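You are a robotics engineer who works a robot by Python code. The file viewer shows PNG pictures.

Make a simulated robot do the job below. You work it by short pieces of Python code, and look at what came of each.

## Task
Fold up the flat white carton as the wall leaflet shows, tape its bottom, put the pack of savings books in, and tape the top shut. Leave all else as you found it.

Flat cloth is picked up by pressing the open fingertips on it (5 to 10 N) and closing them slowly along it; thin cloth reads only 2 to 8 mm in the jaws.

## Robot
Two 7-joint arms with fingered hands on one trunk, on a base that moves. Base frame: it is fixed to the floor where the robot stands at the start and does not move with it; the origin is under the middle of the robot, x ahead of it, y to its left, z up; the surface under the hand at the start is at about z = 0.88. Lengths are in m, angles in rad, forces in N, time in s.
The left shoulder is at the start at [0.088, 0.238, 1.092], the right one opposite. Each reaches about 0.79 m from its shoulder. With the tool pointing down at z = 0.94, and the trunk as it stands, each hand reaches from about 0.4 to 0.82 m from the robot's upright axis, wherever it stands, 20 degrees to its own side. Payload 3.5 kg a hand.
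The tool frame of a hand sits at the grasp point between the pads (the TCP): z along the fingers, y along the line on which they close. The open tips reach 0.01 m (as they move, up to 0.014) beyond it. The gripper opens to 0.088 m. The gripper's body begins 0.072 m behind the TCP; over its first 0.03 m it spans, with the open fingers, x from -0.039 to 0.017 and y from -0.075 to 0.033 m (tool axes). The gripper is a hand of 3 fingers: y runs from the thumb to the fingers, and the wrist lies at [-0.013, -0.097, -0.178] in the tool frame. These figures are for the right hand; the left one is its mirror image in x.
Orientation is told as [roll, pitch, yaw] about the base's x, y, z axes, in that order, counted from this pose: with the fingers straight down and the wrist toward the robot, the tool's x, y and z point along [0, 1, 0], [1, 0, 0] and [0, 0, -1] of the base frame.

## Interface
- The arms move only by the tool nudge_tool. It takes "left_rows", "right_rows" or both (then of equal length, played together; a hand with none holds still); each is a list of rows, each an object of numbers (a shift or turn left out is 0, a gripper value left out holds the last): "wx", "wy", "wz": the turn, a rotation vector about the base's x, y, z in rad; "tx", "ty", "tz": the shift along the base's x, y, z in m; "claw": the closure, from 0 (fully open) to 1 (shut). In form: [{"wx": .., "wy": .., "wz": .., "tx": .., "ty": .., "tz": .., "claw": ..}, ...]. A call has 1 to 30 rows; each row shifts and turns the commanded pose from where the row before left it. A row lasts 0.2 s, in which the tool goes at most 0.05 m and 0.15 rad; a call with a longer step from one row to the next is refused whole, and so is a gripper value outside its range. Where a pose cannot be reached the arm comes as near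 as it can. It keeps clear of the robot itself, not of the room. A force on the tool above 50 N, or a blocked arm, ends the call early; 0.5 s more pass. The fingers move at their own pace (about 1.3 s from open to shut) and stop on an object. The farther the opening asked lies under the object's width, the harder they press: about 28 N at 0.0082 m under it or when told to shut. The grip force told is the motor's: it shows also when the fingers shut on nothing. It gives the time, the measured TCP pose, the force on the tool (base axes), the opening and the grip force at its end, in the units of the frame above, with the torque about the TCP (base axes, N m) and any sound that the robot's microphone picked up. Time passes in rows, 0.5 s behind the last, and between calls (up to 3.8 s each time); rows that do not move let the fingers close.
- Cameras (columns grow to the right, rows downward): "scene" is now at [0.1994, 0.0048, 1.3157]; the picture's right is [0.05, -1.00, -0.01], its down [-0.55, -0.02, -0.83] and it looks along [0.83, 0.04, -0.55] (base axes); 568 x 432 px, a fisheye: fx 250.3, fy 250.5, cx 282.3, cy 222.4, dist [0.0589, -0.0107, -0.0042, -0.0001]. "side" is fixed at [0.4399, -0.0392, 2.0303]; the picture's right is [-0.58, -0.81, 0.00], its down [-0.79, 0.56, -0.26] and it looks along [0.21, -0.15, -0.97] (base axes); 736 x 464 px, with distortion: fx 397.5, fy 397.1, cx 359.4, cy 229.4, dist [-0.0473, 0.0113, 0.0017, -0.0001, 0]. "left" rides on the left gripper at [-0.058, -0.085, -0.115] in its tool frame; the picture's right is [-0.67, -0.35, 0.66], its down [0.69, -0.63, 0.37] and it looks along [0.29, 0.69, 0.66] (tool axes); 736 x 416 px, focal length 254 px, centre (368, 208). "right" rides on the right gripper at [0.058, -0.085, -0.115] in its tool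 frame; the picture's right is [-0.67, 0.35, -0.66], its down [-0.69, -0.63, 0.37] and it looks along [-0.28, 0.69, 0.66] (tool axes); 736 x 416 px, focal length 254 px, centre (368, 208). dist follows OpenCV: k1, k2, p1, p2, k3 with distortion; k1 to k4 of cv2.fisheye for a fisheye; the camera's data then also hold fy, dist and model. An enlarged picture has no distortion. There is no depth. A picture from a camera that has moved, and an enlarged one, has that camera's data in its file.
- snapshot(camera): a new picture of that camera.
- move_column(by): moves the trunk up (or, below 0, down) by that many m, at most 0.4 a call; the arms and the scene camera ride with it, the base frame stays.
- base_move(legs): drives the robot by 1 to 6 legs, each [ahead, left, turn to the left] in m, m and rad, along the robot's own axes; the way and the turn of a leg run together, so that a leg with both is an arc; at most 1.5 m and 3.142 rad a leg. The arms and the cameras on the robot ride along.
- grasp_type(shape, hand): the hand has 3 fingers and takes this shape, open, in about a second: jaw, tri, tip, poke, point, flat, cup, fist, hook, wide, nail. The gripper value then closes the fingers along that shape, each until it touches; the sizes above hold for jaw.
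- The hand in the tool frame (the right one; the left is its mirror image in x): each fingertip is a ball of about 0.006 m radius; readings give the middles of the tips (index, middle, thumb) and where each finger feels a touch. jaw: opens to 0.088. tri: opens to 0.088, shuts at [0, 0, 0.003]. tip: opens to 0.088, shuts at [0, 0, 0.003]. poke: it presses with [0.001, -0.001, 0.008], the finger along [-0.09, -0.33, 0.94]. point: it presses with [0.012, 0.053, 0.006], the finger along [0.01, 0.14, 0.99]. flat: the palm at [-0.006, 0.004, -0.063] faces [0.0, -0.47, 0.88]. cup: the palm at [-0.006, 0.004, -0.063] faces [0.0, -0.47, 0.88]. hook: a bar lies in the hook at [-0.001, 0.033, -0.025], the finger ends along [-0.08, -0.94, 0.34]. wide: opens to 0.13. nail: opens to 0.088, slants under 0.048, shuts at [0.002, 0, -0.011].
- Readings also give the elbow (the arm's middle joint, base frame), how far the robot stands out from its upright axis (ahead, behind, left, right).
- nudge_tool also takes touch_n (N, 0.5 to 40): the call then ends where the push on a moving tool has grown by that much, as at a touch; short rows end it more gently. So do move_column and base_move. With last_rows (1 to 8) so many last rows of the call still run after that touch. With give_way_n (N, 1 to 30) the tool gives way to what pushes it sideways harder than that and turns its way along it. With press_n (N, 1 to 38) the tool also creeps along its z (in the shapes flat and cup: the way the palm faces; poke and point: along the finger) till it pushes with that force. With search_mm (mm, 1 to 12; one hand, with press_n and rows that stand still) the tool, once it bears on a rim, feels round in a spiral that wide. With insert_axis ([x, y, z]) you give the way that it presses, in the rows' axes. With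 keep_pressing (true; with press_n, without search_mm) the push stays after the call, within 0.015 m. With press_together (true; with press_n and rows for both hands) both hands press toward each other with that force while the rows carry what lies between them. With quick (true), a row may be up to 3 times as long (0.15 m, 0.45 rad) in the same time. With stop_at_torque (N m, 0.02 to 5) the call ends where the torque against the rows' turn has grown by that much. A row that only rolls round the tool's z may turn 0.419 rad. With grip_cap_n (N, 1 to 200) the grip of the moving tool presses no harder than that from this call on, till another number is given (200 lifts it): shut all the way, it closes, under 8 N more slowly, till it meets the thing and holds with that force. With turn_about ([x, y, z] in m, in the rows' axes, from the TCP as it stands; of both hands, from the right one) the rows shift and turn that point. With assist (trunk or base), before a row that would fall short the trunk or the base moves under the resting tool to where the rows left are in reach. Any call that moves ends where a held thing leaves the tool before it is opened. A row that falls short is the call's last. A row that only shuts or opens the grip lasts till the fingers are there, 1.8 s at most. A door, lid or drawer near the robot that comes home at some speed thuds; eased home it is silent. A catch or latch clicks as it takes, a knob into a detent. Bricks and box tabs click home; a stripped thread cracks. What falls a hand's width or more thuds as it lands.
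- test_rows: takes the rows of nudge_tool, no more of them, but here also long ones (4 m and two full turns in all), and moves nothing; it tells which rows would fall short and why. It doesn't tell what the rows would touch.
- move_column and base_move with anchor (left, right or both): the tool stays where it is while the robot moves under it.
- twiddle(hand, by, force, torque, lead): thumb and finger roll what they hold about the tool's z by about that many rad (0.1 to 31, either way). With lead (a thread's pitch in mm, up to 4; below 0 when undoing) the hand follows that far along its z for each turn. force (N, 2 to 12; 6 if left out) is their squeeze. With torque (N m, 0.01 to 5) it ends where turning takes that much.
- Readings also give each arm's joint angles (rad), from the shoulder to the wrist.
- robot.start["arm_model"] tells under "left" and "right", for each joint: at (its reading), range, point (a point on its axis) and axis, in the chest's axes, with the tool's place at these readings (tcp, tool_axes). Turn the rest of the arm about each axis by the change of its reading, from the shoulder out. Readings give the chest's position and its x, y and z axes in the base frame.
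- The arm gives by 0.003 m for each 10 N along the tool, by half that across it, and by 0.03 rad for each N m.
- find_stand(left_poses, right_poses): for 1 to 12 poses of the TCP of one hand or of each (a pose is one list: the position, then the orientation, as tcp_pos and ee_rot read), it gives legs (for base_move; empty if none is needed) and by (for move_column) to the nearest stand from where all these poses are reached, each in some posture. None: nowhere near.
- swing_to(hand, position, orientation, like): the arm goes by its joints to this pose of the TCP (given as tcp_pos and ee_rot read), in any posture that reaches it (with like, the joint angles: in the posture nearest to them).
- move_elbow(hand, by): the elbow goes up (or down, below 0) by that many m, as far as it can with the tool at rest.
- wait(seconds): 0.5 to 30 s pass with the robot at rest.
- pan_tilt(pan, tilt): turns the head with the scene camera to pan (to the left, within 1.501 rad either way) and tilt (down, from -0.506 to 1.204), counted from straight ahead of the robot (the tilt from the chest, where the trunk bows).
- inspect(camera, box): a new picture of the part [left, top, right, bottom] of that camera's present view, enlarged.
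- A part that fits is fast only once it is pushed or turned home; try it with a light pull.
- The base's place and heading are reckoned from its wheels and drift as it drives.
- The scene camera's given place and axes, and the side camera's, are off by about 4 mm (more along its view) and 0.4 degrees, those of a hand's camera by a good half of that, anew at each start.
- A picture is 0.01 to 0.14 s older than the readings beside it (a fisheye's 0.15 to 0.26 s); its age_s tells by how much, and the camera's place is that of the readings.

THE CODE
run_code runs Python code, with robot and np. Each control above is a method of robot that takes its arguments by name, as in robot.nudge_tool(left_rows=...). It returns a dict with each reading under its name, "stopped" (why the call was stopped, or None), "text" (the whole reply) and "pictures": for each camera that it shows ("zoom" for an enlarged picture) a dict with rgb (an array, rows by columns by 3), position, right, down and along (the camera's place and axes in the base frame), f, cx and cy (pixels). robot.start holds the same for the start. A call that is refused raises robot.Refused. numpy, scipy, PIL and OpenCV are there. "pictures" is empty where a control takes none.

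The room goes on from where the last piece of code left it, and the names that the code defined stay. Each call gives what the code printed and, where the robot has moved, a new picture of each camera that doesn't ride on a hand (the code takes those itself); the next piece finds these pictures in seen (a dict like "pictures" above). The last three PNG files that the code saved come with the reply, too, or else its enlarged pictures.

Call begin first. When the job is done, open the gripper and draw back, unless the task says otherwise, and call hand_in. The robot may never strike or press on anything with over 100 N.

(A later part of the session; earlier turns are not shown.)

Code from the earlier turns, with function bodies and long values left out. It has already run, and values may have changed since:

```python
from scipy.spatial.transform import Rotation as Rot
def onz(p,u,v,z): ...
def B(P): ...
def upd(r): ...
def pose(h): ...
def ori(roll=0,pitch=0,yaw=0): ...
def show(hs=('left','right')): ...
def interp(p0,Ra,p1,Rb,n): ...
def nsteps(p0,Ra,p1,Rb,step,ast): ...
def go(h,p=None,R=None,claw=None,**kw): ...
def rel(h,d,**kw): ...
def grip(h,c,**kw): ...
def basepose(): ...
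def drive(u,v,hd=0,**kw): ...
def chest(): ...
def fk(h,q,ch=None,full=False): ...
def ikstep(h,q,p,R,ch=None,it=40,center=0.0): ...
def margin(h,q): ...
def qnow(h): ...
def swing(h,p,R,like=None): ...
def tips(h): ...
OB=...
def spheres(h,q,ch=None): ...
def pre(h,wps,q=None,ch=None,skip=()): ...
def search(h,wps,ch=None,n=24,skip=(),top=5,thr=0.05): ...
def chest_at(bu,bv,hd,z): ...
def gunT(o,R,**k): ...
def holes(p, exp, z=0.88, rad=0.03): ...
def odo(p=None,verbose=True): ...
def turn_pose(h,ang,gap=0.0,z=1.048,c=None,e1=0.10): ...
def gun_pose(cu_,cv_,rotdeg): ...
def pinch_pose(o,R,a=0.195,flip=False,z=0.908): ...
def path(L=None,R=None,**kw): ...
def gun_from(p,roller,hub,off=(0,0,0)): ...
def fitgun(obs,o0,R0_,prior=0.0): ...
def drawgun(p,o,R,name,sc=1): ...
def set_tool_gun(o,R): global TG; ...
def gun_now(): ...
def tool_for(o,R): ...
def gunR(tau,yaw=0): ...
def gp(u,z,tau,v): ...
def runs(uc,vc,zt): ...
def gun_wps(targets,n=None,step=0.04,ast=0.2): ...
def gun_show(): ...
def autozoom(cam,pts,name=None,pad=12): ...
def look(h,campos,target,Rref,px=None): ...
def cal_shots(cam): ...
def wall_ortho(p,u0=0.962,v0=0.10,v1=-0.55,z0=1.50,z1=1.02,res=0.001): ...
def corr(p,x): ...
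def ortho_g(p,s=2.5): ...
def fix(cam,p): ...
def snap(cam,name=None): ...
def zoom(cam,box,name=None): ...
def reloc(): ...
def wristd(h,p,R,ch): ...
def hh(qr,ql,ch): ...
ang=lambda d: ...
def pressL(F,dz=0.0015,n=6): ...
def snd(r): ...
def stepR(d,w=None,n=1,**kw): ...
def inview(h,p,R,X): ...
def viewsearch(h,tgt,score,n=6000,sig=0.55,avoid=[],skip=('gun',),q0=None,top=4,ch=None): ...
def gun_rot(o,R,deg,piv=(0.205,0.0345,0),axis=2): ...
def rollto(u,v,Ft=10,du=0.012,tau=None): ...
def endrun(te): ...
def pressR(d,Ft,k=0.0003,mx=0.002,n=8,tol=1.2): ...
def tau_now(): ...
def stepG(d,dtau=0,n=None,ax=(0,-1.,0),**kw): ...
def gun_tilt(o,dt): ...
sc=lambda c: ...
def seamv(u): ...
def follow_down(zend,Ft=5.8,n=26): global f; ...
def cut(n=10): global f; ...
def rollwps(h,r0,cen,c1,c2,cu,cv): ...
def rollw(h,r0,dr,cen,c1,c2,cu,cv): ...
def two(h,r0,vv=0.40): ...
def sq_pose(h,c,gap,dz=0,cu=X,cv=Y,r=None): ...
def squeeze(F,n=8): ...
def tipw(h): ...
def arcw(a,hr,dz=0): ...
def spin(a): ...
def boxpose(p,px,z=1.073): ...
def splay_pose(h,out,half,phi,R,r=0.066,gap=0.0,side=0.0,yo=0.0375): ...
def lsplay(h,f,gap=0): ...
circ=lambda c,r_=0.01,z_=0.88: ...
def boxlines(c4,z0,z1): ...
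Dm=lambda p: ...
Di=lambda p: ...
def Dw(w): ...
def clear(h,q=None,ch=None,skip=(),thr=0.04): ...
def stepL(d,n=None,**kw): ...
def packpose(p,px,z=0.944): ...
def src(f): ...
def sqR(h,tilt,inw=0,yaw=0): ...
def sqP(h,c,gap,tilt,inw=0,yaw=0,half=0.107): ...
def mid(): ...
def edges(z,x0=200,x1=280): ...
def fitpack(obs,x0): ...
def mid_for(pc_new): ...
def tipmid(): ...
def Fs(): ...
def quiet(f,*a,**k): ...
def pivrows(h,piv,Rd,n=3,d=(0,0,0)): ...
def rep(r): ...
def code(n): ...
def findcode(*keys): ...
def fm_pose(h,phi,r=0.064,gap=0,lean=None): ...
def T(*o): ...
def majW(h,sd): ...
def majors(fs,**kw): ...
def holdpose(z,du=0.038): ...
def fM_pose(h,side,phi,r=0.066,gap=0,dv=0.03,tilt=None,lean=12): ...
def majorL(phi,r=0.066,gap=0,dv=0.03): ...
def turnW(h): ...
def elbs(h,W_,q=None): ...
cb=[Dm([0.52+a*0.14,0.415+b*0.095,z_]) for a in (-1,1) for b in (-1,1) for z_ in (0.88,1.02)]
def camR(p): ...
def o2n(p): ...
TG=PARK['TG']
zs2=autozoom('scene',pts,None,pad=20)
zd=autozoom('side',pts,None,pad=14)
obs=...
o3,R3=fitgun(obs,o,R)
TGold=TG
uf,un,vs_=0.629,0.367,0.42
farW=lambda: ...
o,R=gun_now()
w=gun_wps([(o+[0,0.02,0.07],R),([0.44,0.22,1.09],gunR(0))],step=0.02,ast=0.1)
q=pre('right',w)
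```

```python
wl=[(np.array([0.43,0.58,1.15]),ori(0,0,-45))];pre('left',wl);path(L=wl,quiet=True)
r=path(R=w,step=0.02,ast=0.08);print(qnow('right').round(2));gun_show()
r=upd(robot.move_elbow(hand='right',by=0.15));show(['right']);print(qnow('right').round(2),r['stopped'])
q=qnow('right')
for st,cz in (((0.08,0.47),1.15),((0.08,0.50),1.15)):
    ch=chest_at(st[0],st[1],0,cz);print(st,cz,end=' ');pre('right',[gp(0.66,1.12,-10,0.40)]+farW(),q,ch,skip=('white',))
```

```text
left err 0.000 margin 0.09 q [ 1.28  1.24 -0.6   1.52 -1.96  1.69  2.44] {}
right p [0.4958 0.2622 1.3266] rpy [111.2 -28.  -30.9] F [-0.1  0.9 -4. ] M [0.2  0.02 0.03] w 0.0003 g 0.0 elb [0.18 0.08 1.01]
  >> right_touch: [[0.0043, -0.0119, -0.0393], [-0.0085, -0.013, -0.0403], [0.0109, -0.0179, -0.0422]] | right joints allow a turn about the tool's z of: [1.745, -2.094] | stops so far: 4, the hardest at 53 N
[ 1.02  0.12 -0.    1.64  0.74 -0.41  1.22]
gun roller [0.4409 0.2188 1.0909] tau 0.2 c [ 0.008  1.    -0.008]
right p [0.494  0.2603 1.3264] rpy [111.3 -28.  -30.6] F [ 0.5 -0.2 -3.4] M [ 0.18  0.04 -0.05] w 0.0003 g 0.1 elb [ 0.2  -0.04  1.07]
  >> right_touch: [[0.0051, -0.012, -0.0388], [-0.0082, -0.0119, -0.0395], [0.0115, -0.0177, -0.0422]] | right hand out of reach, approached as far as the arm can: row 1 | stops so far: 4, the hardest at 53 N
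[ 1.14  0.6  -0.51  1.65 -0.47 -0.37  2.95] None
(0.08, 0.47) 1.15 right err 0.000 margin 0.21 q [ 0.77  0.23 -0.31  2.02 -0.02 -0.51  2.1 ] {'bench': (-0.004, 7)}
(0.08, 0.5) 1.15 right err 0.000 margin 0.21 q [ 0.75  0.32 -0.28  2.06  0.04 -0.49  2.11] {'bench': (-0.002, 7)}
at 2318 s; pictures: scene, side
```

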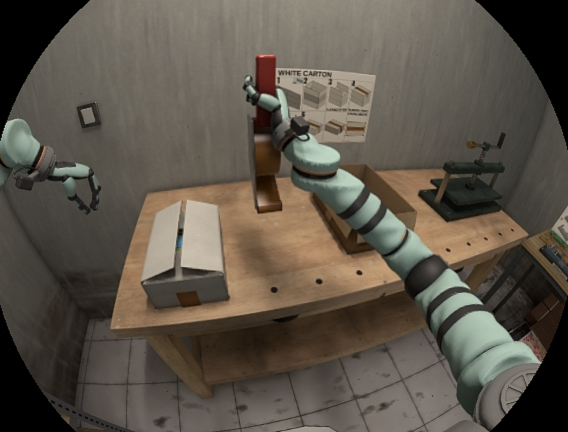

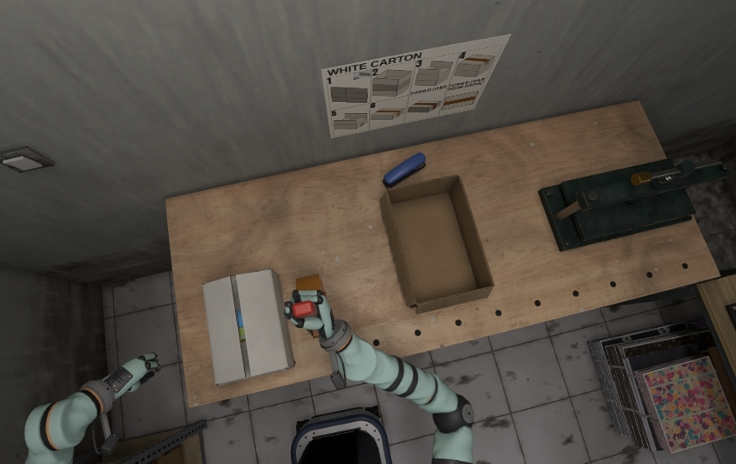

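```python
def simseq(q,seq,h='right',skip=('white',),verbose=True):
    out=[]
    for name,st,cz,W_ in seq:
        ch=chest_at(st[0],st[1],0,cz);em=0;mm=9;cl=9;wc=9
        cur=fk(h,q,ch) if not out else cur
        for p,R in W_:
            for t in interp(*cur,p,R,max(1,nsteps(*cur,p,R,0.02,0.1))):
                q,e=ikstep(h,q,*t,ch,center=0.08);em=max(em,e);mm=min(mm,margin(h,q))
                for k,v in clear(h,q,ch,skip,0.2).items(): cl=min(cl,v[0])
                S=spheres(h,q,ch);C=S[:,:3];wc=min(wc,(np.linalg.norm(C-np.clip(C,*OB['white']),axis=1)-S[:,3]).min())
            cur=(p,R)
        out.append((name,em,mm,cl,q.copy()))
        if verbose: print('  %-8s err %.3f marg %.2f clear %.3f white %.3f'%(name,em,mm,cl,wc),q.round(2),'elb',fk(h,q,ch,True)[2][3].round(2))
    return out
OB['white']=([0.367,0.325,0.88],[0.63,0.515,0.99])
def mkseq(st,cz,cz2=None):
    cz2=cz2 or cz;S=[('approach',st,cz,[gp(0.66,1.10,-10,0.42),gp(uf+0.04,1.06,-30,vs_),gp(uf+0.03,0.99,-58,vs_)]),('wall',st,cz,[gp(uf+0.025,0.935,-58,vs_),gp(uf+0.005,0.935,-58,vs_),gp(uf,0.99,-66,vs_)]),('rim',st,cz,[gp(uf,1.005,-30,vs_),gp(uf-0.01,1.0,-8,vs_),gp(0.58,1.0,-5,vs_)])]
    for k in (0.25,0.5,0.75,1): S.append(('drive',(st[0]+(-0.14-st[0])*k,st[1]+(0.43-st[1])*k),cz+(cz2-cz)*k,[gp(0.58-0.04*k,1.0,-5,vs_)]))
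    s2=(-0.14,0.43)
    S+=[('top',s2,cz2,[gp(0.39,1.0,-5,vs_)]),('tilt',s2,cz2,[gp(0.37,1.005,35,vs_),gp(0.35,0.99,70,vs_)]),('near',s2,cz2,[gp(0.355,0.925,70,vs_),gp(0.352,0.925,38,vs_)])]
    return S
for nm,q0 in (('A',[1.8,0.85,-1.5,1.3,2.4,0.6,0.65]),('B',[1.7,0.85,-1.4,1.3,-0.4,-0.5,-2.37]),('C',[1.25,0.3,-0.3,1.2,0.2,-0.45,2.1])):
  for st,cz in (((0.08,0.48),1.15),):
    print(nm,st,cz);ch=chest_at(*st,0,cz);q,e=ikstep('right',q0,*gp(0.66,1.10,-10,0.42),ch);simseq(q,mkseq(st,cz))
```

```text
A (0.08, 0.48) 1.15
  approach err 0.000 marg 0.14 clear 0.058 white 0.092 [ 1.72  0.39 -1.75  0.52  2.46 -0.16  1.46] elb [0.46 0.26 1.16]
  wall     err 0.000 marg 0.43 clear 0.059 white 0.042 [ 1.77  0.47 -1.9   0.71  2.25 -0.17  1.87] elb [0.46 0.24 1.18]
  rim      err 0.000 marg 0.11 clear 0.087 white 0.085 [ 1.95  0.95 -1.9   1.93  2.04  1.45  0.34] elb [0.41 0.12 1.26]
  drive    err 0.000 marg 0.69 clear 0.196 white 0.086 [ 1.92  0.85 -1.88  1.71  2.07  1.33  0.47] elb [0.37 0.13 1.25]
  drive    err 0.000 marg 0.72 clear 0.196 white 0.086 [ 1.89  0.75 -1.85  1.46  2.07  1.19  0.6 ] elb [0.33 0.15 1.24]
  drive    err 0.000 marg 0.75 clear 0.196 white 0.086 [ 1.85  0.61 -1.82  1.17  2.04  1.05  0.77] elb [0.29 0.17 1.22]
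  drive    err 0.000 marg 0.71 clear 0.196 white 0.086 [ 1.8   0.41 -1.81  0.74  1.93  0.87  1.06] elb [0.24 0.21 1.19]
  top      err 0.000 marg 0.76 clear 0.196 white 0.086 [ 1.77  0.8  -1.63  1.72  2.1   1.27  0.26] elb [0.22 0.1  1.21]
  tilt     err 0.000 marg 0.47 clear 0.098 white 0.078 [ 1.22  0.71 -1.52  1.98  0.35  1.63 -0.48] elb [0.19 0.08 1.05]
  near     err 0.000 marg 0.54 clear 0.067 white 0.093 [ 1.21  0.72 -1.47  1.97  0.89  1.58 -0.29] elb [0.19 0.07 1.05]
B (0.08, 0.48) 1.15
  approach err 0.000 marg 0.48 clear 0.058 white 0.095 [ 1.76  0.38 -1.94  0.52 -0.2   0.14 -2.13] elb [0.46 0.26 1.17]
  wall     err 0.000 marg 0.43 clear 0.059 white 0.043 [ 1.83  0.43 -2.13  0.71 -0.16  0.12 -1.94] elb [0.46 0.25 1.19]
  rim      err 0.000 marg 0.46 clear 0.087 white 0.085 [ 1.82  0.98 -1.73  1.93 -0.33 -1.35 -2.1 ] elb [0.41 0.1  1.23]
  drive    err 0.000 marg 0.80 clear 0.196 white 0.086 [ 1.82  0.88 -1.74  1.71 -0.39 -1.25 -2.04] elb [0.37 0.12 1.23]
  drive    err 0.000 marg 0.82 clear 0.196 white 0.086 [ 1.82  0.76 -1.74  1.47 -0.47 -1.14 -1.96] elb [0.33 0.14 1.22]
  drive    err 0.000 marg 0.81 clear 0.196 white 0.086 [ 1.82  0.62 -1.76  1.17 -0.58 -1.01 -1.85] elb [0.29 0.16 1.21]
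  drive    err 0.000 marg 0.71 clear 0.196 white 0.086 [ 1.8   0.41 -1.79  0.74 -0.77 -0.87 -1.63] elb [0.24 0.21 1.19]
  top      err 0.000 marg 0.79 clear 0.196 white 0.086 [ 1.78  0.8  -1.64  1.72 -0.33 -1.27 -2.17] elb [0.22 0.1  1.22]
  tilt     err 0.000 marg 0.36 clear 0.098 white 0.078 [ 1.62  0.64 -1.97  1.98 -1.33 -2.11 -2.65] elb [0.23 0.13 1.15]
  near     err 0.000 marg 0.37 clear 0.067 white 0.093 [ 1.39  0.72 -1.67  1.97 -1.1  -1.82 -2.42] elb [0.21 0.09 1.1 ]
C (0.08, 0.48) 1.15
  approach err 0.000 marg 0.47 clear 0.058 white 0.069 [ 1.45  0.24 -0.4   0.51  1.1  -0.56  1.69] elb [0.45 0.27 1.1 ]
  wall     err 0.000 marg 0.42 clear 0.059 white 0.018 [ 1.35  0.28 -0.44  0.7   1.04 -0.75  1.97] elb [0.44 0.25 1.07]
  rim      err 0.000 marg 0.60 clear 0.003 white 0.008 [ 0.81  0.2  -0.23  1.9   0.16 -0.45  1.89] elb [0.36 0.22 0.93]
  drive    err 0.000 marg 0.58 clear 0.026 white 0.017 [ 0.92  0.18 -0.22  1.68  0.13 -0.32  1.86] elb [0.32 0.22 0.95]
  drive    err 0.000 marg 0.57 clear 0.062 white 0.025 [ 1.03  0.17 -0.21  1.44  0.1  -0.17  1.83] elb [0.29 0.22 0.98]
  drive    err 0.000 marg 0.55 clear 0.110 white 0.043 [ 1.18  0.15 -0.21  1.15  0.07  0.    1.79] elb [0.26 0.23 1.02]
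  drive    err 0.000 marg 0.52 clear 0.166 white 0.068 [ 1.38  0.12 -0.21  0.73  0.03  0.26  1.74] elb [0.22 0.24 1.07]
  top      err 0.000 marg 0.44 clear 0.124 white 0.053 [ 0.91  0.03 -0.21  1.69  0.1  -0.36  1.77] elb [0.15 0.23 0.94]
  tilt     err 0.000 marg 0.42 clear 0.098 white 0.078 [ 0.4   0.17 -0.58  1.95 -0.63  1.22  0.77] elb [0.02 0.16 0.86]
  near     err 0.000 marg 0.50 clear 0.067 white 0.093 [ 0.4   0.1  -0.5   1.94 -0.27  0.67  1.09] elb [0.02 0.18 0.86]
at 2318 s; pictures: none, as the robot has not moved
```

```python
def swingsim(h,q0,q1,pts=None):
    for s in np.linspace(0,1,9):
        q=q0+(q1-q0)*s;p,Rt=fk(h,q);o,R=p+Rt@TG[0],Rt@TG[1]
        print('%.2f'%s,p.round(2),'roller',o.round(2),'hub',(o+R@[0.105,0.06,0]).round(2),'hend',(o+R@[0.295,0.035,0]).round(2),'elb',fk(h,q,None,True)[2][3].round(2))
tgt=gp(0.44,1.11,0,0.24)
qA,e=ikstep('right',[1.9,0.7,-1.4,1.6,2.3,1.1,0.3],*tgt);print(qA.round(2),e)
swingsim('right',qnow('right'),qA)
```

```text
[ 1.77  0.92 -1.46  1.62  2.12  0.95  0.43] 6.956804882920082e-06
0.00 [0.49 0.26 1.33] roller [0.44 0.22 1.09] hub [0.5  0.22 1.2 ] hend [0.47 0.22 1.39] elb [ 0.2  -0.04  1.07]
0.12 [0.46 0.32 1.31] roller [0.42 0.23 1.09] hub [0.48 0.26 1.19] hend [0.45 0.28 1.37] elb [ 0.2  -0.04  1.1 ]
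0.25 [0.43 0.36 1.3 ] roller [0.41 0.24 1.08] hub [0.46 0.29 1.18] hend [0.42 0.33 1.37] elb [ 0.21 -0.04  1.12]
0.38 [0.4  0.38 1.3 ] roller [0.4  0.25 1.09] hub [0.44 0.31 1.18] hend [0.39 0.35 1.37] elb [ 0.21 -0.04  1.14]
0.50 [0.38 0.38 1.31] roller [0.4  0.26 1.09] hub [0.43 0.32 1.19] hend [0.38 0.35 1.37] elb [ 0.21 -0.05  1.17]
0.62 [0.38 0.37 1.32] roller [0.4  0.27 1.1 ] hub [0.43 0.32 1.2 ] hend [0.38 0.34 1.39] elb [ 0.21 -0.05  1.19]
0.75 [0.41 0.36 1.34] roller [0.41 0.28 1.1 ] hub [0.45 0.31 1.21] hend [0.4  0.31 1.4 ] elb [ 0.21 -0.05  1.21]
0.88 [0.45 0.33 1.35] roller [0.42 0.27 1.11] hub [0.47 0.28 1.22] hend [0.43 0.28 1.41] elb [ 0.21 -0.06  1.23]
1.00 [0.5  0.28 1.35] roller [0.44 0.24 1.11] hub [0.5  0.24 1.21] hend [0.47 0.24 1.41] elb [ 0.2  -0.06  1.26]
at 2318 s; pictures: none, as the robot has not moved
```

```python
swing('right',*tgt,qA);gun_show()
wl=[(np.array([0.44,0.50,1.17]),ori(0,0,-55))];pre('left',wl);path(L=wl,quiet=True)
w=gun_wps([([0.47,0.24,1.12],gunR(-8))]);path(R=w,quiet=True)
r=drive(0.0,0.38,basepose()[2]);r=drive(0.08,0.47,basepose()[2]);print(snd(r))
r=upd(robot.pan_tilt(pan=-0.1,tilt=0.55));reloc();show();gun_show();print(qnow('right').round(2),chest()[0])
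cb=[Dm([0.505+a*0.135,0.42+b*0.095,z_]) for a in (-1,1) for b in (-1,1) for z_ in (0.88,1.02)]
zc=autozoom('scene',cb,'a.png',pad=15)
```

```text
Traceback (most recent call last):
  File "code318", line 1, in <module>
    swing('right',*tgt,qA);gun_show()
    ~~~~~^^^^^^^^^^^^^^^^^
  File "code10", line 66, in swing
    r=upd(robot.swing_to(hand=h,position=[float(x) for x in Wd(p)],orientation=[float(x) for x in R2rpy(RB@R)],**kw));show([h]);print('  q',qnow(h).round(2),r['stopped']);return r
          ~~~~~~~~~~~~~~^^^^^^^^^^^^^^^^^^^^^^^^^^^^^^^^^^^^^^^^^^^^^^^^^^^^^^^^^^^^^^^^^^^^^^^^^^^^^^^^^^^^^^^^^^^^
Refused: it found no way there; nothing moved
at 2318 s; pictures: scene, side
```

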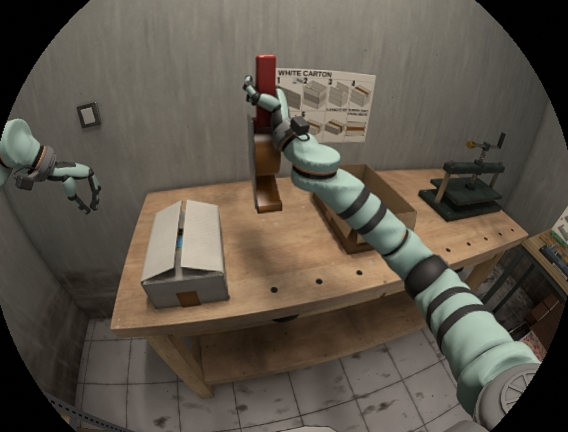

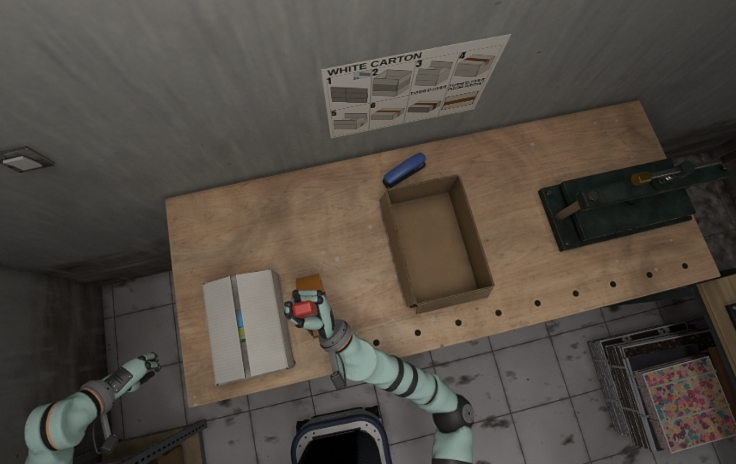

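```python
q0=qnow('right')
for s_ in (0.2,0.4,0.6,0.8,1.0):
    q=q0+(qA-q0)*s_;p,Rt=fk('right',q)
    try: quiet(swing,'right',p,Rt,q);print(s_,qnow('right').round(2),q.round(2),gun_now()[0].round(2))
    except robot.Refused as e: print(s_,'refused',q.round(2),e);break
    if np.abs(qnow('right')-q).max()>0.6: print('differs');break
```

```text
0.2 [ 1.26  0.68 -0.7   1.67  0.03 -0.12  2.47] [ 1.26  0.67 -0.7   1.64  0.05 -0.11  2.45] [0.41 0.23 1.08]
0.4 [ 1.38  0.74 -0.87  1.66  0.53  0.13  1.98] [ 1.39  0.73 -0.89  1.64  0.56  0.15  1.94] [0.4  0.25 1.09]
0.6 [ 1.82  0.88 -1.53  1.66  1.37  0.77  1.2 ] [ 1.51  0.79 -1.08  1.63  1.08  0.42  1.44] [0.4  0.27 1.09]
0.8 [ 1.73  0.89 -1.39  1.65  1.63  0.77  0.92] [ 1.64  0.86 -1.27  1.63  1.6   0.68  0.93] [0.42 0.28 1.11]
1.0 [ 1.72  0.92 -1.38  1.64  2.12  0.92  0.38] [ 1.77  0.92 -1.46  1.62  2.12  0.95  0.43] [0.44 0.24 1.11]
at 2324 s; pictures: scene, side
```

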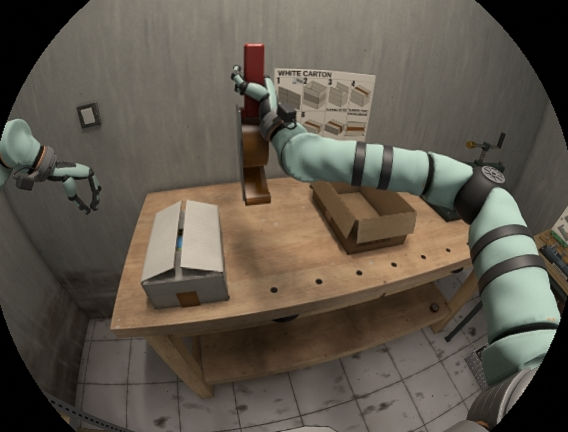

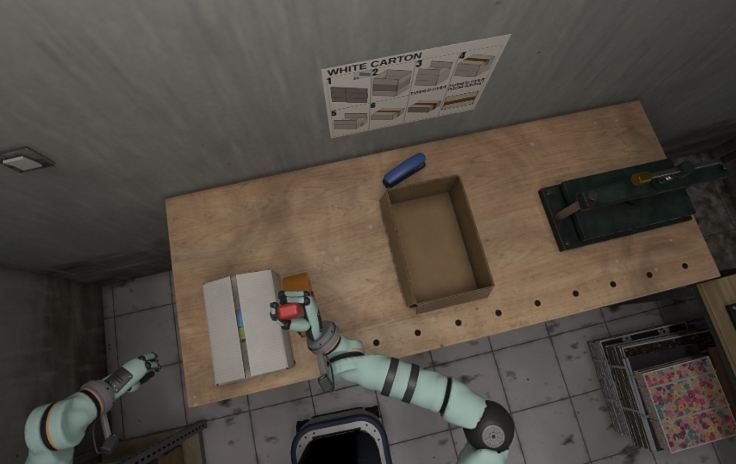

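```python
wl=[(np.array([0.36,0.42,1.15]),ori(0,0,-65))];pre('left',wl);path(L=wl)
r=drive(0.0,0.38,basepose()[2]);r=drive(0.08,0.47,basepose()[2]);print(snd(r))
r=upd(robot.pan_tilt(pan=-0.1,tilt=0.5));reloc();show();gun_show();print(qnow('right').round(2),chest()[0])
cb=[Dm([0.505+a*0.135,0.42+b*0.095,z_]) for a in (-1,1) for b in (-1,1) for z_ in (0.88,1.02)]
zc=autozoom('scene',cb,'a.png',pad=15)
o,R=gun_now();pts=np.vstack(gunT(o,R))
zs2=autozoom('scene',pts,None,pad=20);drawgun(zs2,o,R,'b.png')
zd=autozoom('side',pts,None,pad=14);drawgun(zd,o,R,'c.png');print(o)
```

```text
left err 0.000 margin 0.40 q [ 1.41  1.04 -0.69  1.79 -1.93  1.66  2.6 ] {}
left p [0.3574 0.4198 1.1509] rpy [  0.2   0.  -65.2] F [-0.2  0.3  0. ] M [-0.03 -0.01 -0.01] w 0.0011 g 0.1 elb [0.18 0.73 1.2 ]
  >> right_touch: [[0.0034, -0.0114, -0.0396], [-0.0072, -0.0125, -0.0398], [0.0103, -0.0182, -0.0411]] | left joints allow a turn about the tool's z of: [5.76, -0.349] | stops so far: 4, the hardest at 53 N
base [-0.0048  0.3807 -0.028 ] None
base [ 0.0818  0.4691 -0.026 ] None
[]
reloc [1, 2, 3, 4] shift at work place [-0.0082 -0.0014] deg 0.10 max res 0.7 mm
left p [0.5647 0.5808 1.151 ] rpy [  0.1  -0.  -65.2] F [0.8 0.3 0.4] M [0.   0.02 0.  ] w 0.0011 g 0.1 elb [0.39 0.89 1.2 ]
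right p [0.7023 0.4418 1.3462] rpy [111.4 -27.4 -30.6] F [ 0.3  0.2 -4.3] M [ 0.21 -0.    0.02] w 0.0003 g 0.0 elb [0.4  0.1  1.25]
  >> right_touch: [[0.0034, -0.0124, -0.0397], [-0.0086, -0.0134, -0.0402], [0.0094, -0.0176, -0.0414]] | stops so far: 4, the hardest at 53 N
gun roller [0.6462 0.3996 1.1105] tau -0.2 c [ 0.002  1.    -0.002]
[ 1.72  0.93 -1.39  1.64  2.14  0.92  0.37] [0.0901 0.4696 1.1745]
[0.6462 0.3996 1.1105]
at 2331 s; pictures: scene, side, a.png, b.png, c.png
```

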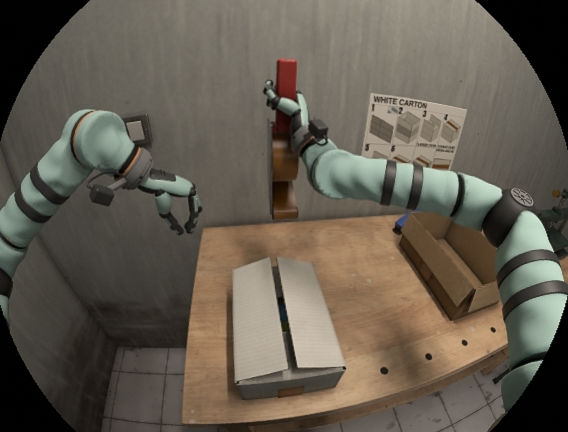

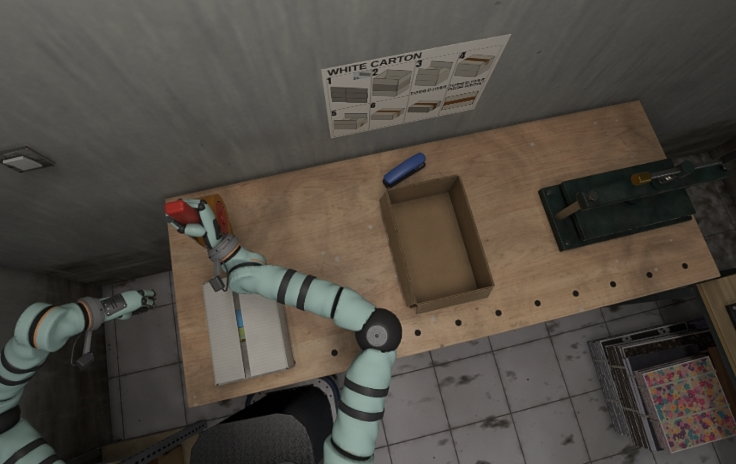

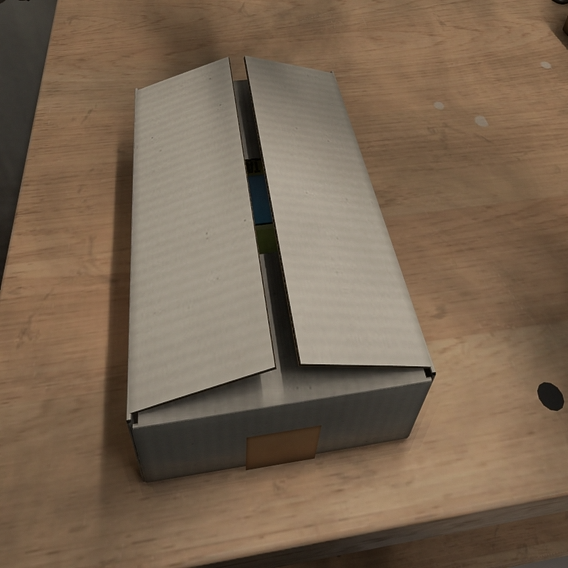

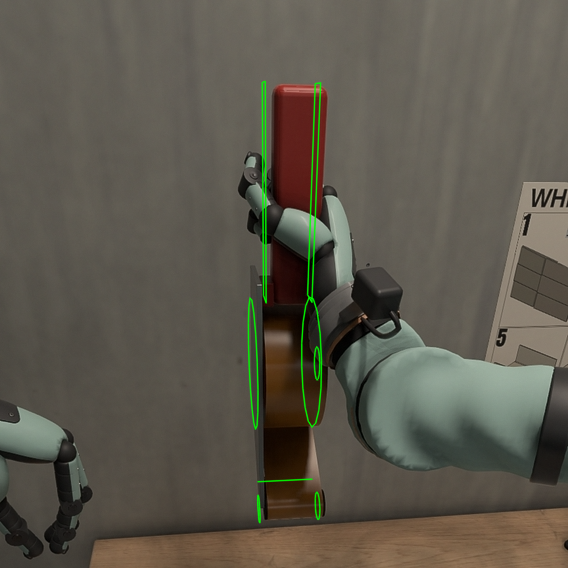

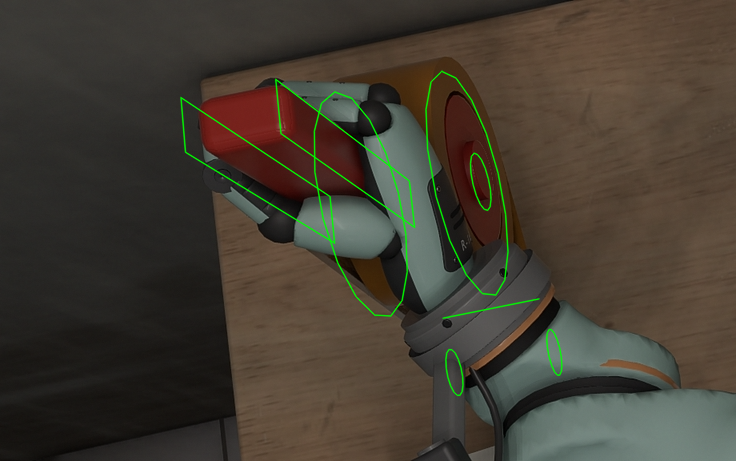

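```python
hc=np.array([B(onz(zc,*uv,0.984)) for uv in [(127,421),(135,89),(334,71),(436,374)]]);print(hc,hc.mean(0),ang(hc[1]-hc[0]),ang(hc[2]-hc[3]))
pl=snap('left');drawgun(pl,o,R,'a.png')
zl=autozoom('left',[o+[0,0,-0.02],o+[0.12,0,0.17],o+[-0.03,0,0.2]],'b.png',pad=10)
zr=autozoom('scene',[o+[0,0.04,-0.03],o+[0,-0.04,0.06]],'c.png',pad=6)
```

```text
[[0.3647 0.508  0.984 ]
 [0.6229 0.5134 0.984 ]
 [0.6264 0.3278 0.984 ]
 [0.3673 0.3237 0.984 ]] [0.4953 0.4183 0.984 ] 1.1992320262135598 0.8987894376145968
at 2331 s; pictures: a.png, b.png, c.png
```

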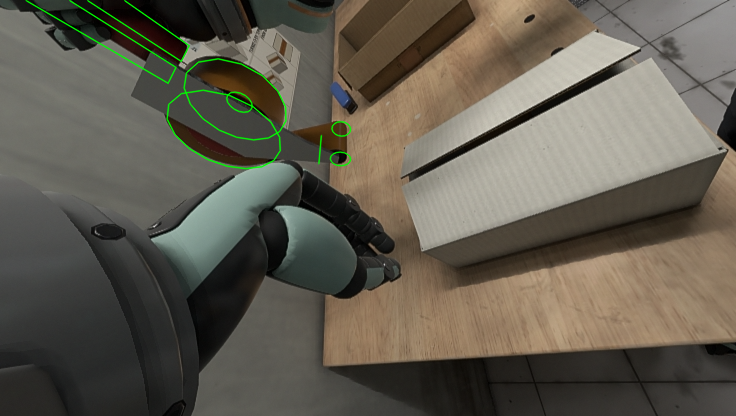

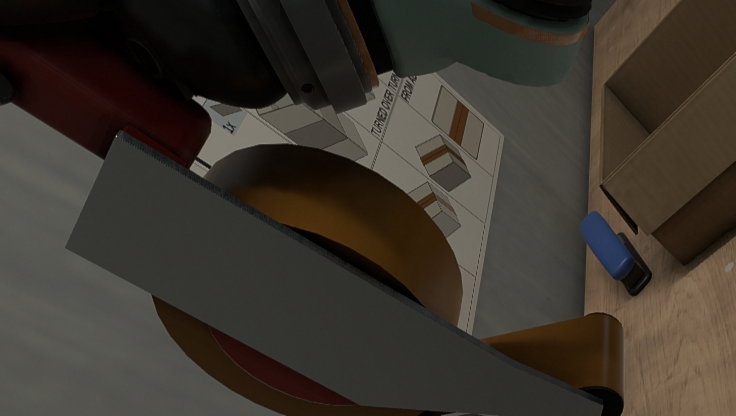

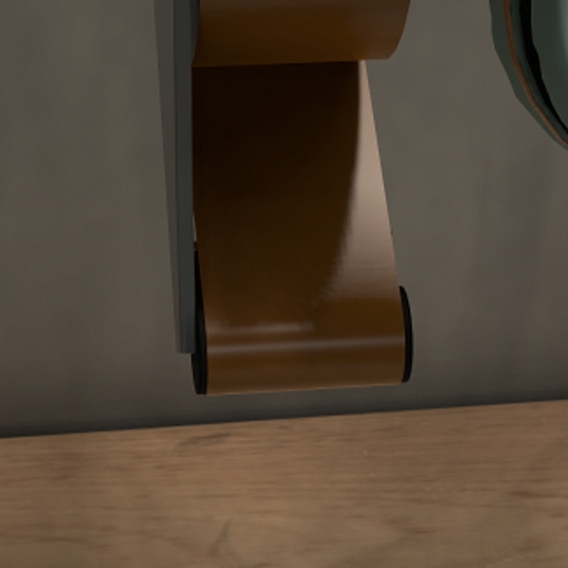

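```python
obs=[(zl,'plate_lead',(118,137)),(zl,'plate_trail',(66,247)),(pl,'roller_bot',(338,157)),(zr,'roller_bot',(196,345),2),(zr,'roller_top',(401,334),2),(zs2,'hend',(300,88)),(zd,'hend',(243,113)),(zd,'hub',(478,172)),(zs2,'plate_lead',(257,279))]
o3,R3=fitgun(obs,o,R);print(o3,o);print(R3.round(3))
drawgun(zs2,o3,R3,'b.png');drawgun(zd,o3,R3,'c.png');drawgun(zl,o3,R3,'a.png')
```

```text
resid mm [0.5 0.8 0.8 1.4 1.7 2.8 0.8 2.6 1.7]
[0.651  0.3944 1.1098] [0.6462 0.3996 1.1105]
[[-0.014  0.998 -0.061]
 [-0.006  0.061  0.998]
 [ 1.     0.014  0.005]]
at 2331 s; pictures: b.png, c.png, a.png
```

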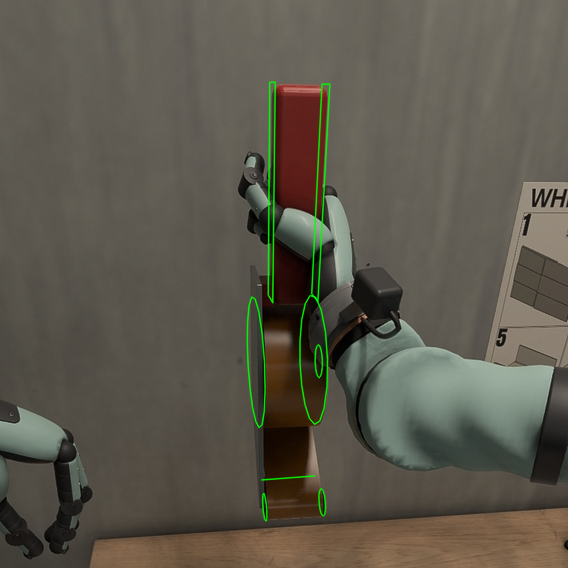

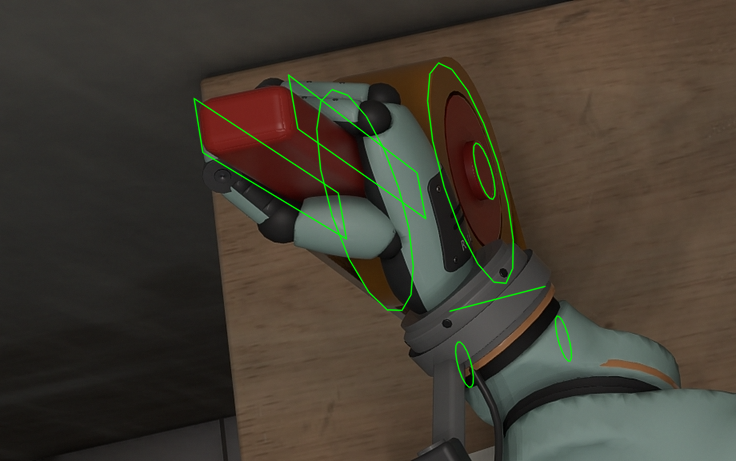

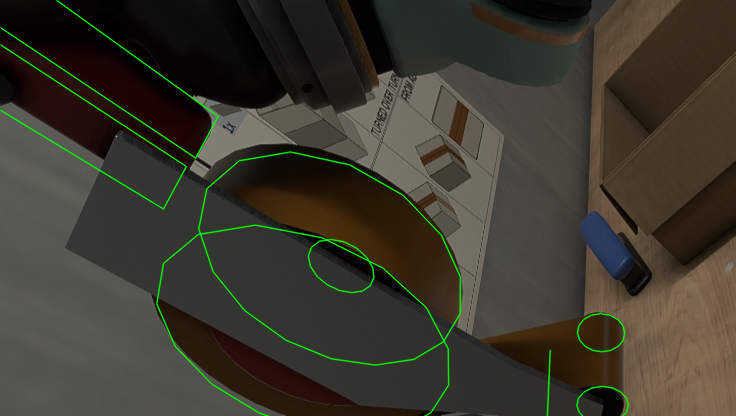

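```python
set_tool_gun(o3,R3)
uc,vc=0.4953,0.4183;uf,un=uc+0.131,uc-0.131;vf,vn=0.4207,0.4159;YW=1.05
OB['white']=([un,vc-0.093,0.88],[uf,vc+0.093,0.99])
r=grip('left',0.0);r=grip('left',0.4);print(r['left_fingertips'])
Rh=ori(0,0,-80);ph=np.array([0.485,vc,1.05])
wl=[(ph+[0.03,0.08,0.05],Rh),(ph,Rh),(ph-[0,0,0.05],Rh)];pre('left',wl,skip=('white',))
r=path(L=wl[:2],quiet=True)
r=go('left',ph-[0,0,0.052],step=0.004,touch_n=11)
pressL(17,n=8);show(['left']);print(np.array(tipw('left')).round(4))
w=gun_wps([([uf+0.04,vf,1.08],gunR(-10,YW)),([uf+0.04,vf,1.04],gunR(-30,YW)),([uf+0.03,vf,0.98],gunR(-58,YW)),([uf+0.028,vf,0.95],gunR(-58,YW))],step=0.02,ast=0.08)
pre('right',w,skip=('white',));r=path(R=w,test=True,step=0.03,ast=0.12)
zc=autozoom('scene',cb,'a.png',pad=15)
```

```text
gun in tool [-0.1623 -0.1268 -0.1355] 
 [[ 0.835 -0.548 -0.057]
 [ 0.453  0.741 -0.495]
 [ 0.314  0.387  0.867]]
left p [0.5646 0.5808 1.1511] rpy [  0.1  -0.  -65.2] F [1.  0.2 0.3] M [-0.01 -0.02  0.02] w 0.0815 g 0.0 elb [0.39 0.89 1.2 ]
  >> left_mean force: [-0.05, 0.03, -0.06] | right_mean force: [-0.03, 0.11, -4.11] | right_touch: [[0.0031, -0.012, -0.039], [-0.0075, -0.0126, -0.0401], [0.0103, -0.0175, -0.0411]] | left joints allow a turn about the tool's z of: [5.76, -0.349] | stops so far: 4, the hardest at 53 N
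left p [0.5646 0.5808 1.1511] rpy [  0.1  -0.  -65.2] F [-0.3 -0.6 -0.5] M [ 0.   -0.01 -0.02] w 0.0529 g 0.0 elb [0.39 0.89 1.2 ]
  >> left_mean force: [0.1, 0.1, 0.17] | right_mean force: [0.08, 0.0, -4.36] | right_touch: [[0.0044, -0.0117, -0.0392], [-0.0076, -0.0132, -0.04], [0.0107, -0.0177, -0.0407]] | left joints allow a turn about the tool's z of: [5.76, -0.349] | stops so far: 4, the hardest at 53 N
[[-0.0044, 0.0331, 0.0021], [0.009, 0.0324, 0.0032], [0.0004, -0.0333, 0.0018]]
left err 0.000 margin 0.20 q [ 1.21  0.58 -0.87  1.94 -2.31  1.52  2.77] {}
left p [0.4861 0.4186 0.999 ] rpy [  0.1   0.1 -79.9] F [-0.2 -1.   5.5] M [0.05 0.02 0.02] w 0.051 g 0.1 elb [0.43 0.79 1.11]
  >> left_touch: [-, [0.01, 0.0302, 0.0099], [-0.0038, -0.0358, 0.0092]] | right_touch: [[0.0041, -0.0113, -0.0391], [-0.0076, -0.0134, -0.0398], [0.0101, -0.0186, -0.0406]] | left joints allow a turn about the tool's z of: [1.745, -0.349] | stops so far: 4, the hardest at 53 N
left F [ 0.3 -0.8 14. ] [0.4852 0.417  0.995 ]
left p [0.4852 0.417  0.995 ] rpy [  0.1   0.1 -80. ] F [ 1.1 -1.1 19.6] M [ 0.24  0.11 -0.02] w 0.0494 g 0.6 elb [0.43 0.79 1.11]
  >> left_touch: [[-0.0079, 0.0335, 0.0089], [0.0063, 0.0312, 0.009], [-0.0025, -0.0345, 0.009]] | right_touch: [[0.0035, -0.0118, -0.0398], [-0.0081, -0.0125, -0.0396], [0.0098, -0.0179, -0.041]] | left joints allow a turn about the tool's z of: [1.92, -0.349] | stops so far: 4, the hardest at 53 N
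[[0.4853 0.3858 0.9918]
 [0.4989 0.3881 0.9919]
 [0.4798 0.4479 0.9928]]
right err 0.029 margin 0.06 q [ 1.48  0.19 -1.15  0.34  1.74 -0.27  1.55] {}
right hand would fall short: row 15, 17 (row 15: the arm is stretched; short by 0.023 m and 0.07 rad; the last pose is in reach with the trunk moved by -0.15 m; with assist the robot looks for a place from which the rows are in reach)
right fingertips at the last pose, as now bent (base frame): [[0.965, 0.083, 1.039], [0.96, 0.085, 1.029], [1.001, 0.077, 1.041]]
at 2352 s; pictures: scene, side, a.png
```

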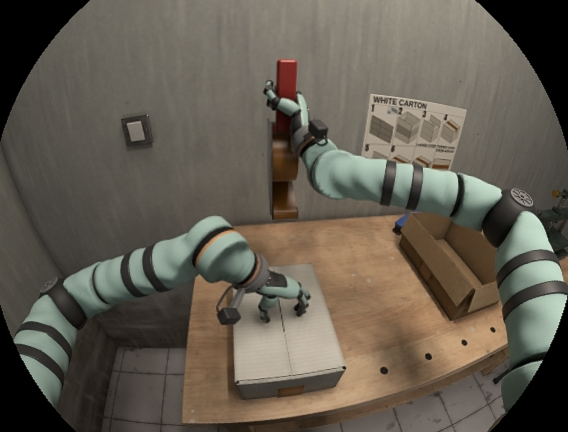

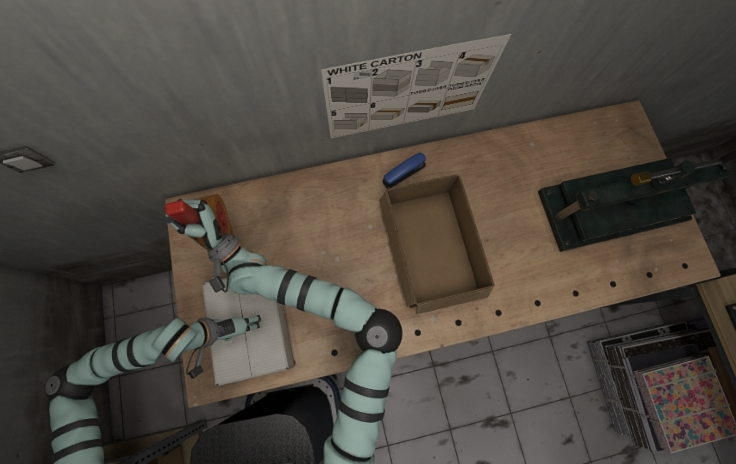

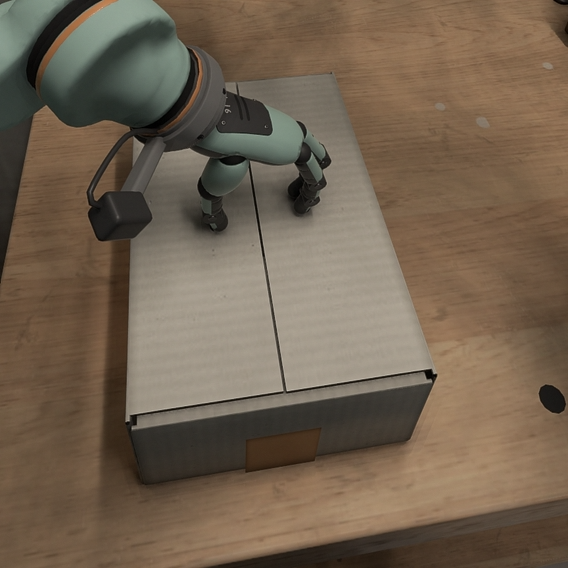

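```python
def gpy(u,z,tau,v,yw=None): return tool_for(np.array([u,v,z]),gunR(tau,YW if yw is None else yw))
def seqfar(st,cz):
    return [('approach',st,cz,[gpy(uf+0.04,1.08,-10,vf),gpy(uf+0.04,1.04,-30,vf),gpy(uf+0.03,0.98,-58,vf)]),('down',st,cz,[gpy(uf+0.028,0.93,-58,vf)]),('wall',st,cz,[gpy(uf+0.005,0.93,-58,vf),gpy(uf+0.0,0.96,-68,vf),gpy(uf-0.005,1.01,-68,vf)]),('rim',st,cz,[gpy(uf,1.005,-30,vf),gpy(uf-0.01,1.0,-8,vf),gpy(0.58,1.0,-5,vf)])]
for st,cz in (((0.082,0.47),1.11),((0.082,0.51),1.11),((0.082,0.51),1.08)):
    ch=chest_at(*st,0,cz);print(st,cz)
    q,e=ikstep('right',qnow('right'),*pose('right'),ch);simseq(q,seqfar(st,cz))
    ql,e=ikstep('left',qnow('left'),*pose('left'),ch);print('  left',ql.round(2),e,margin('left',ql),fk('left',ql,ch,True)[2][3].round(2),clear('left',ql,ch,('white',),0.1))
```

```text
(0.082, 0.47) 1.11
  approach err 0.000 marg 0.04 clear 0.059 white 0.097 [ 2.01  0.43 -2.23  0.75  2.57 -0.04  1.74] elb [0.47 0.26 1.19]
  down     err 0.000 marg 0.31 clear 0.060 white 0.055 [ 1.93  0.39 -2.26  0.74  2.39  0.06  1.87] elb [0.47 0.26 1.16]
  wall     err 0.000 marg 0.08 clear 0.073 white 0.049 [ 2.05  0.51 -2.15  0.9   2.24 -0.22  2.16] elb [0.46 0.24 1.2 ]
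  rim      err 0.000 marg 0.04 clear 0.093 white 0.089 [ 2.19  0.94 -1.97  1.99  2.23  1.49  0.28] elb [0.41 0.13 1.27]
  left [ 1.47  0.64 -0.87  1.99 -2.18  1.54  2.89] 6.794920594246228e-07 0.1152743881652416 [0.46 0.78 1.07] {}
(0.082, 0.51) 1.11
  approach err 0.000 marg 0.05 clear 0.059 white 0.097 [ 1.98  0.55 -2.14  0.84  2.55 -0.03  1.62] elb [0.47 0.26 1.19]
  down     err 0.000 marg 0.39 clear 0.060 white 0.055 [ 1.9   0.52 -2.14  0.83  2.36  0.06  1.74] elb [0.47 0.26 1.16]
  wall     err 0.000 marg 0.20 clear 0.073 white 0.049 [ 2.03  0.62 -2.1   0.97  2.23 -0.21  2.07] elb [0.46 0.24 1.21]
  rim      err 0.000 marg 0.04 clear 0.093 white 0.089 [ 2.15  1.08 -1.96  2.04  2.17  1.41  0.33] elb [0.4  0.13 1.26]
  left [ 1.52  0.52 -0.91  1.89 -2.23  1.53  2.92] 1.2423921964015527e-06 0.0824481130346495 [0.47 0.79 1.08] {}
(0.082, 0.51) 1.08
  approach err 0.000 marg 0.05 clear 0.059 white 0.097 [ 2.12  0.59 -2.23  0.94  2.54 -0.02  1.71] elb [0.47 0.26 1.19]
  down     err 0.000 marg 0.29 clear 0.060 white 0.056 [ 2.06  0.56 -2.28  0.95  2.39  0.1   1.82] elb [0.47 0.26 1.17]
  wall     err 0.000 marg 0.12 clear 0.073 white 0.049 [ 2.15  0.66 -2.15  1.04  2.25 -0.23  2.12] elb [0.46 0.24 1.2 ]
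  rim      err 0.000 marg 0.04 clear 0.093 white 0.089 [ 2.27  1.12 -1.97  2.07  2.27  1.36  0.32] elb [0.39 0.13 1.25]
  left [ 1.61  0.53 -0.86  1.91 -2.21  1.6   2.93] 3.544577570452736e-06 0.07161531226650997 [0.48 0.78 1.06] {}
at 2352 s; pictures: none, as the robot has not moved
```

```python
r=rel('left',[0,0,0.05],step=0.006,quiet=True)
r=upd(robot.move_column(by=-0.062,anchor='both'));print(r['stopped'],chest()[0])
r=drive(basepose()[0],0.50,basepose()[2],anchor='both')
r=upd(robot.move_elbow(hand='left',by=0.07))
reloc();show();gun_show();print(qnow('right').round(2),qnow('left').round(2))
cb=[Dm([0.505+a*0.135,0.42+b*0.095,z_]) for a in (-1,1) for b in (-1,1) for z_ in (0.88,1.02)]
zc=autozoom('scene',cb,'a.png',pad=15)
w=gun_wps([([uf+0.04,vf,1.08],gunR(-10,YW)),([uf+0.04,vf,1.04],gunR(-30,YW)),([uf+0.03,vf,0.98],gunR(-58,YW)),([uf+0.028,vf,0.93],gunR(-58,YW)),([uf+0.005,vf,0.93],gunR(-58,YW)),([uf,vf,0.96],gunR(-68,YW)),([uf,vf,1.01],gunR(-68,YW)),([uf,vf,1.005],gunR(-5,YW))],step=0.04,ast=0.15)
print(len(w));pre('right',w,skip=('white',));r=path(R=w,test=True,step=0.1,ast=0.3)
```

```text
STOPPED stopped in row 8 (left hand): the held thing left the tool; the commanded pose is now the measured one
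None [0.1117 0.4695 1.1105]
base [ 0.0799  0.5043 -0.02  ] None
reloc [1, 2, 3] shift at work place [-0.0082 -0.0013] deg -0.00 max res 0.9 mm
left p [0.4862 0.4173 1.021 ] rpy [  0.    0.1 -79.9] F [-0.1 -0.2  1. ] M [-0.02  0.    0.01] w 0.0533 g 0.0 elb [0.47 0.79 1.13]
right p [0.7014 0.4399 1.3455] rpy [111.4 -27.4 -30.5] F [-0.1 -0.  -4. ] M [0.15 0.02 0.01] w 0.0003 g 0.1 elb [0.4  0.1  1.22]
  >> left hand out of reach, approached as far as the arm can: row 1 | right_touch: [[0.0033, -0.0114, -0.0389], [-0.0083, -0.0117, -0.0398], [0.01, -0.0181, -0.0411]] | stops so far: 4, the hardest at 53 N
gun roller [0.6499 0.3925 1.1091] tau 0.8 c [-0.062  0.998  0.005]
[ 1.87  1.09 -1.33  1.72  2.33  0.8   0.32] [ 1.67  0.67 -1.01  1.94 -2.02  1.38  3.02]
24
right err 0.000 margin 0.05 q [ 2.17  0.93 -2.01  1.8   2.2   1.32  0.5 ] {}
every row is in reach
right fingertips at the last pose, as now bent (base frame): [[0.797, 0.151, 1.223], [0.8, 0.15, 1.213], [0.819, 0.152, 1.253]]
at 2358 s; pictures: scene, side, a.png
```

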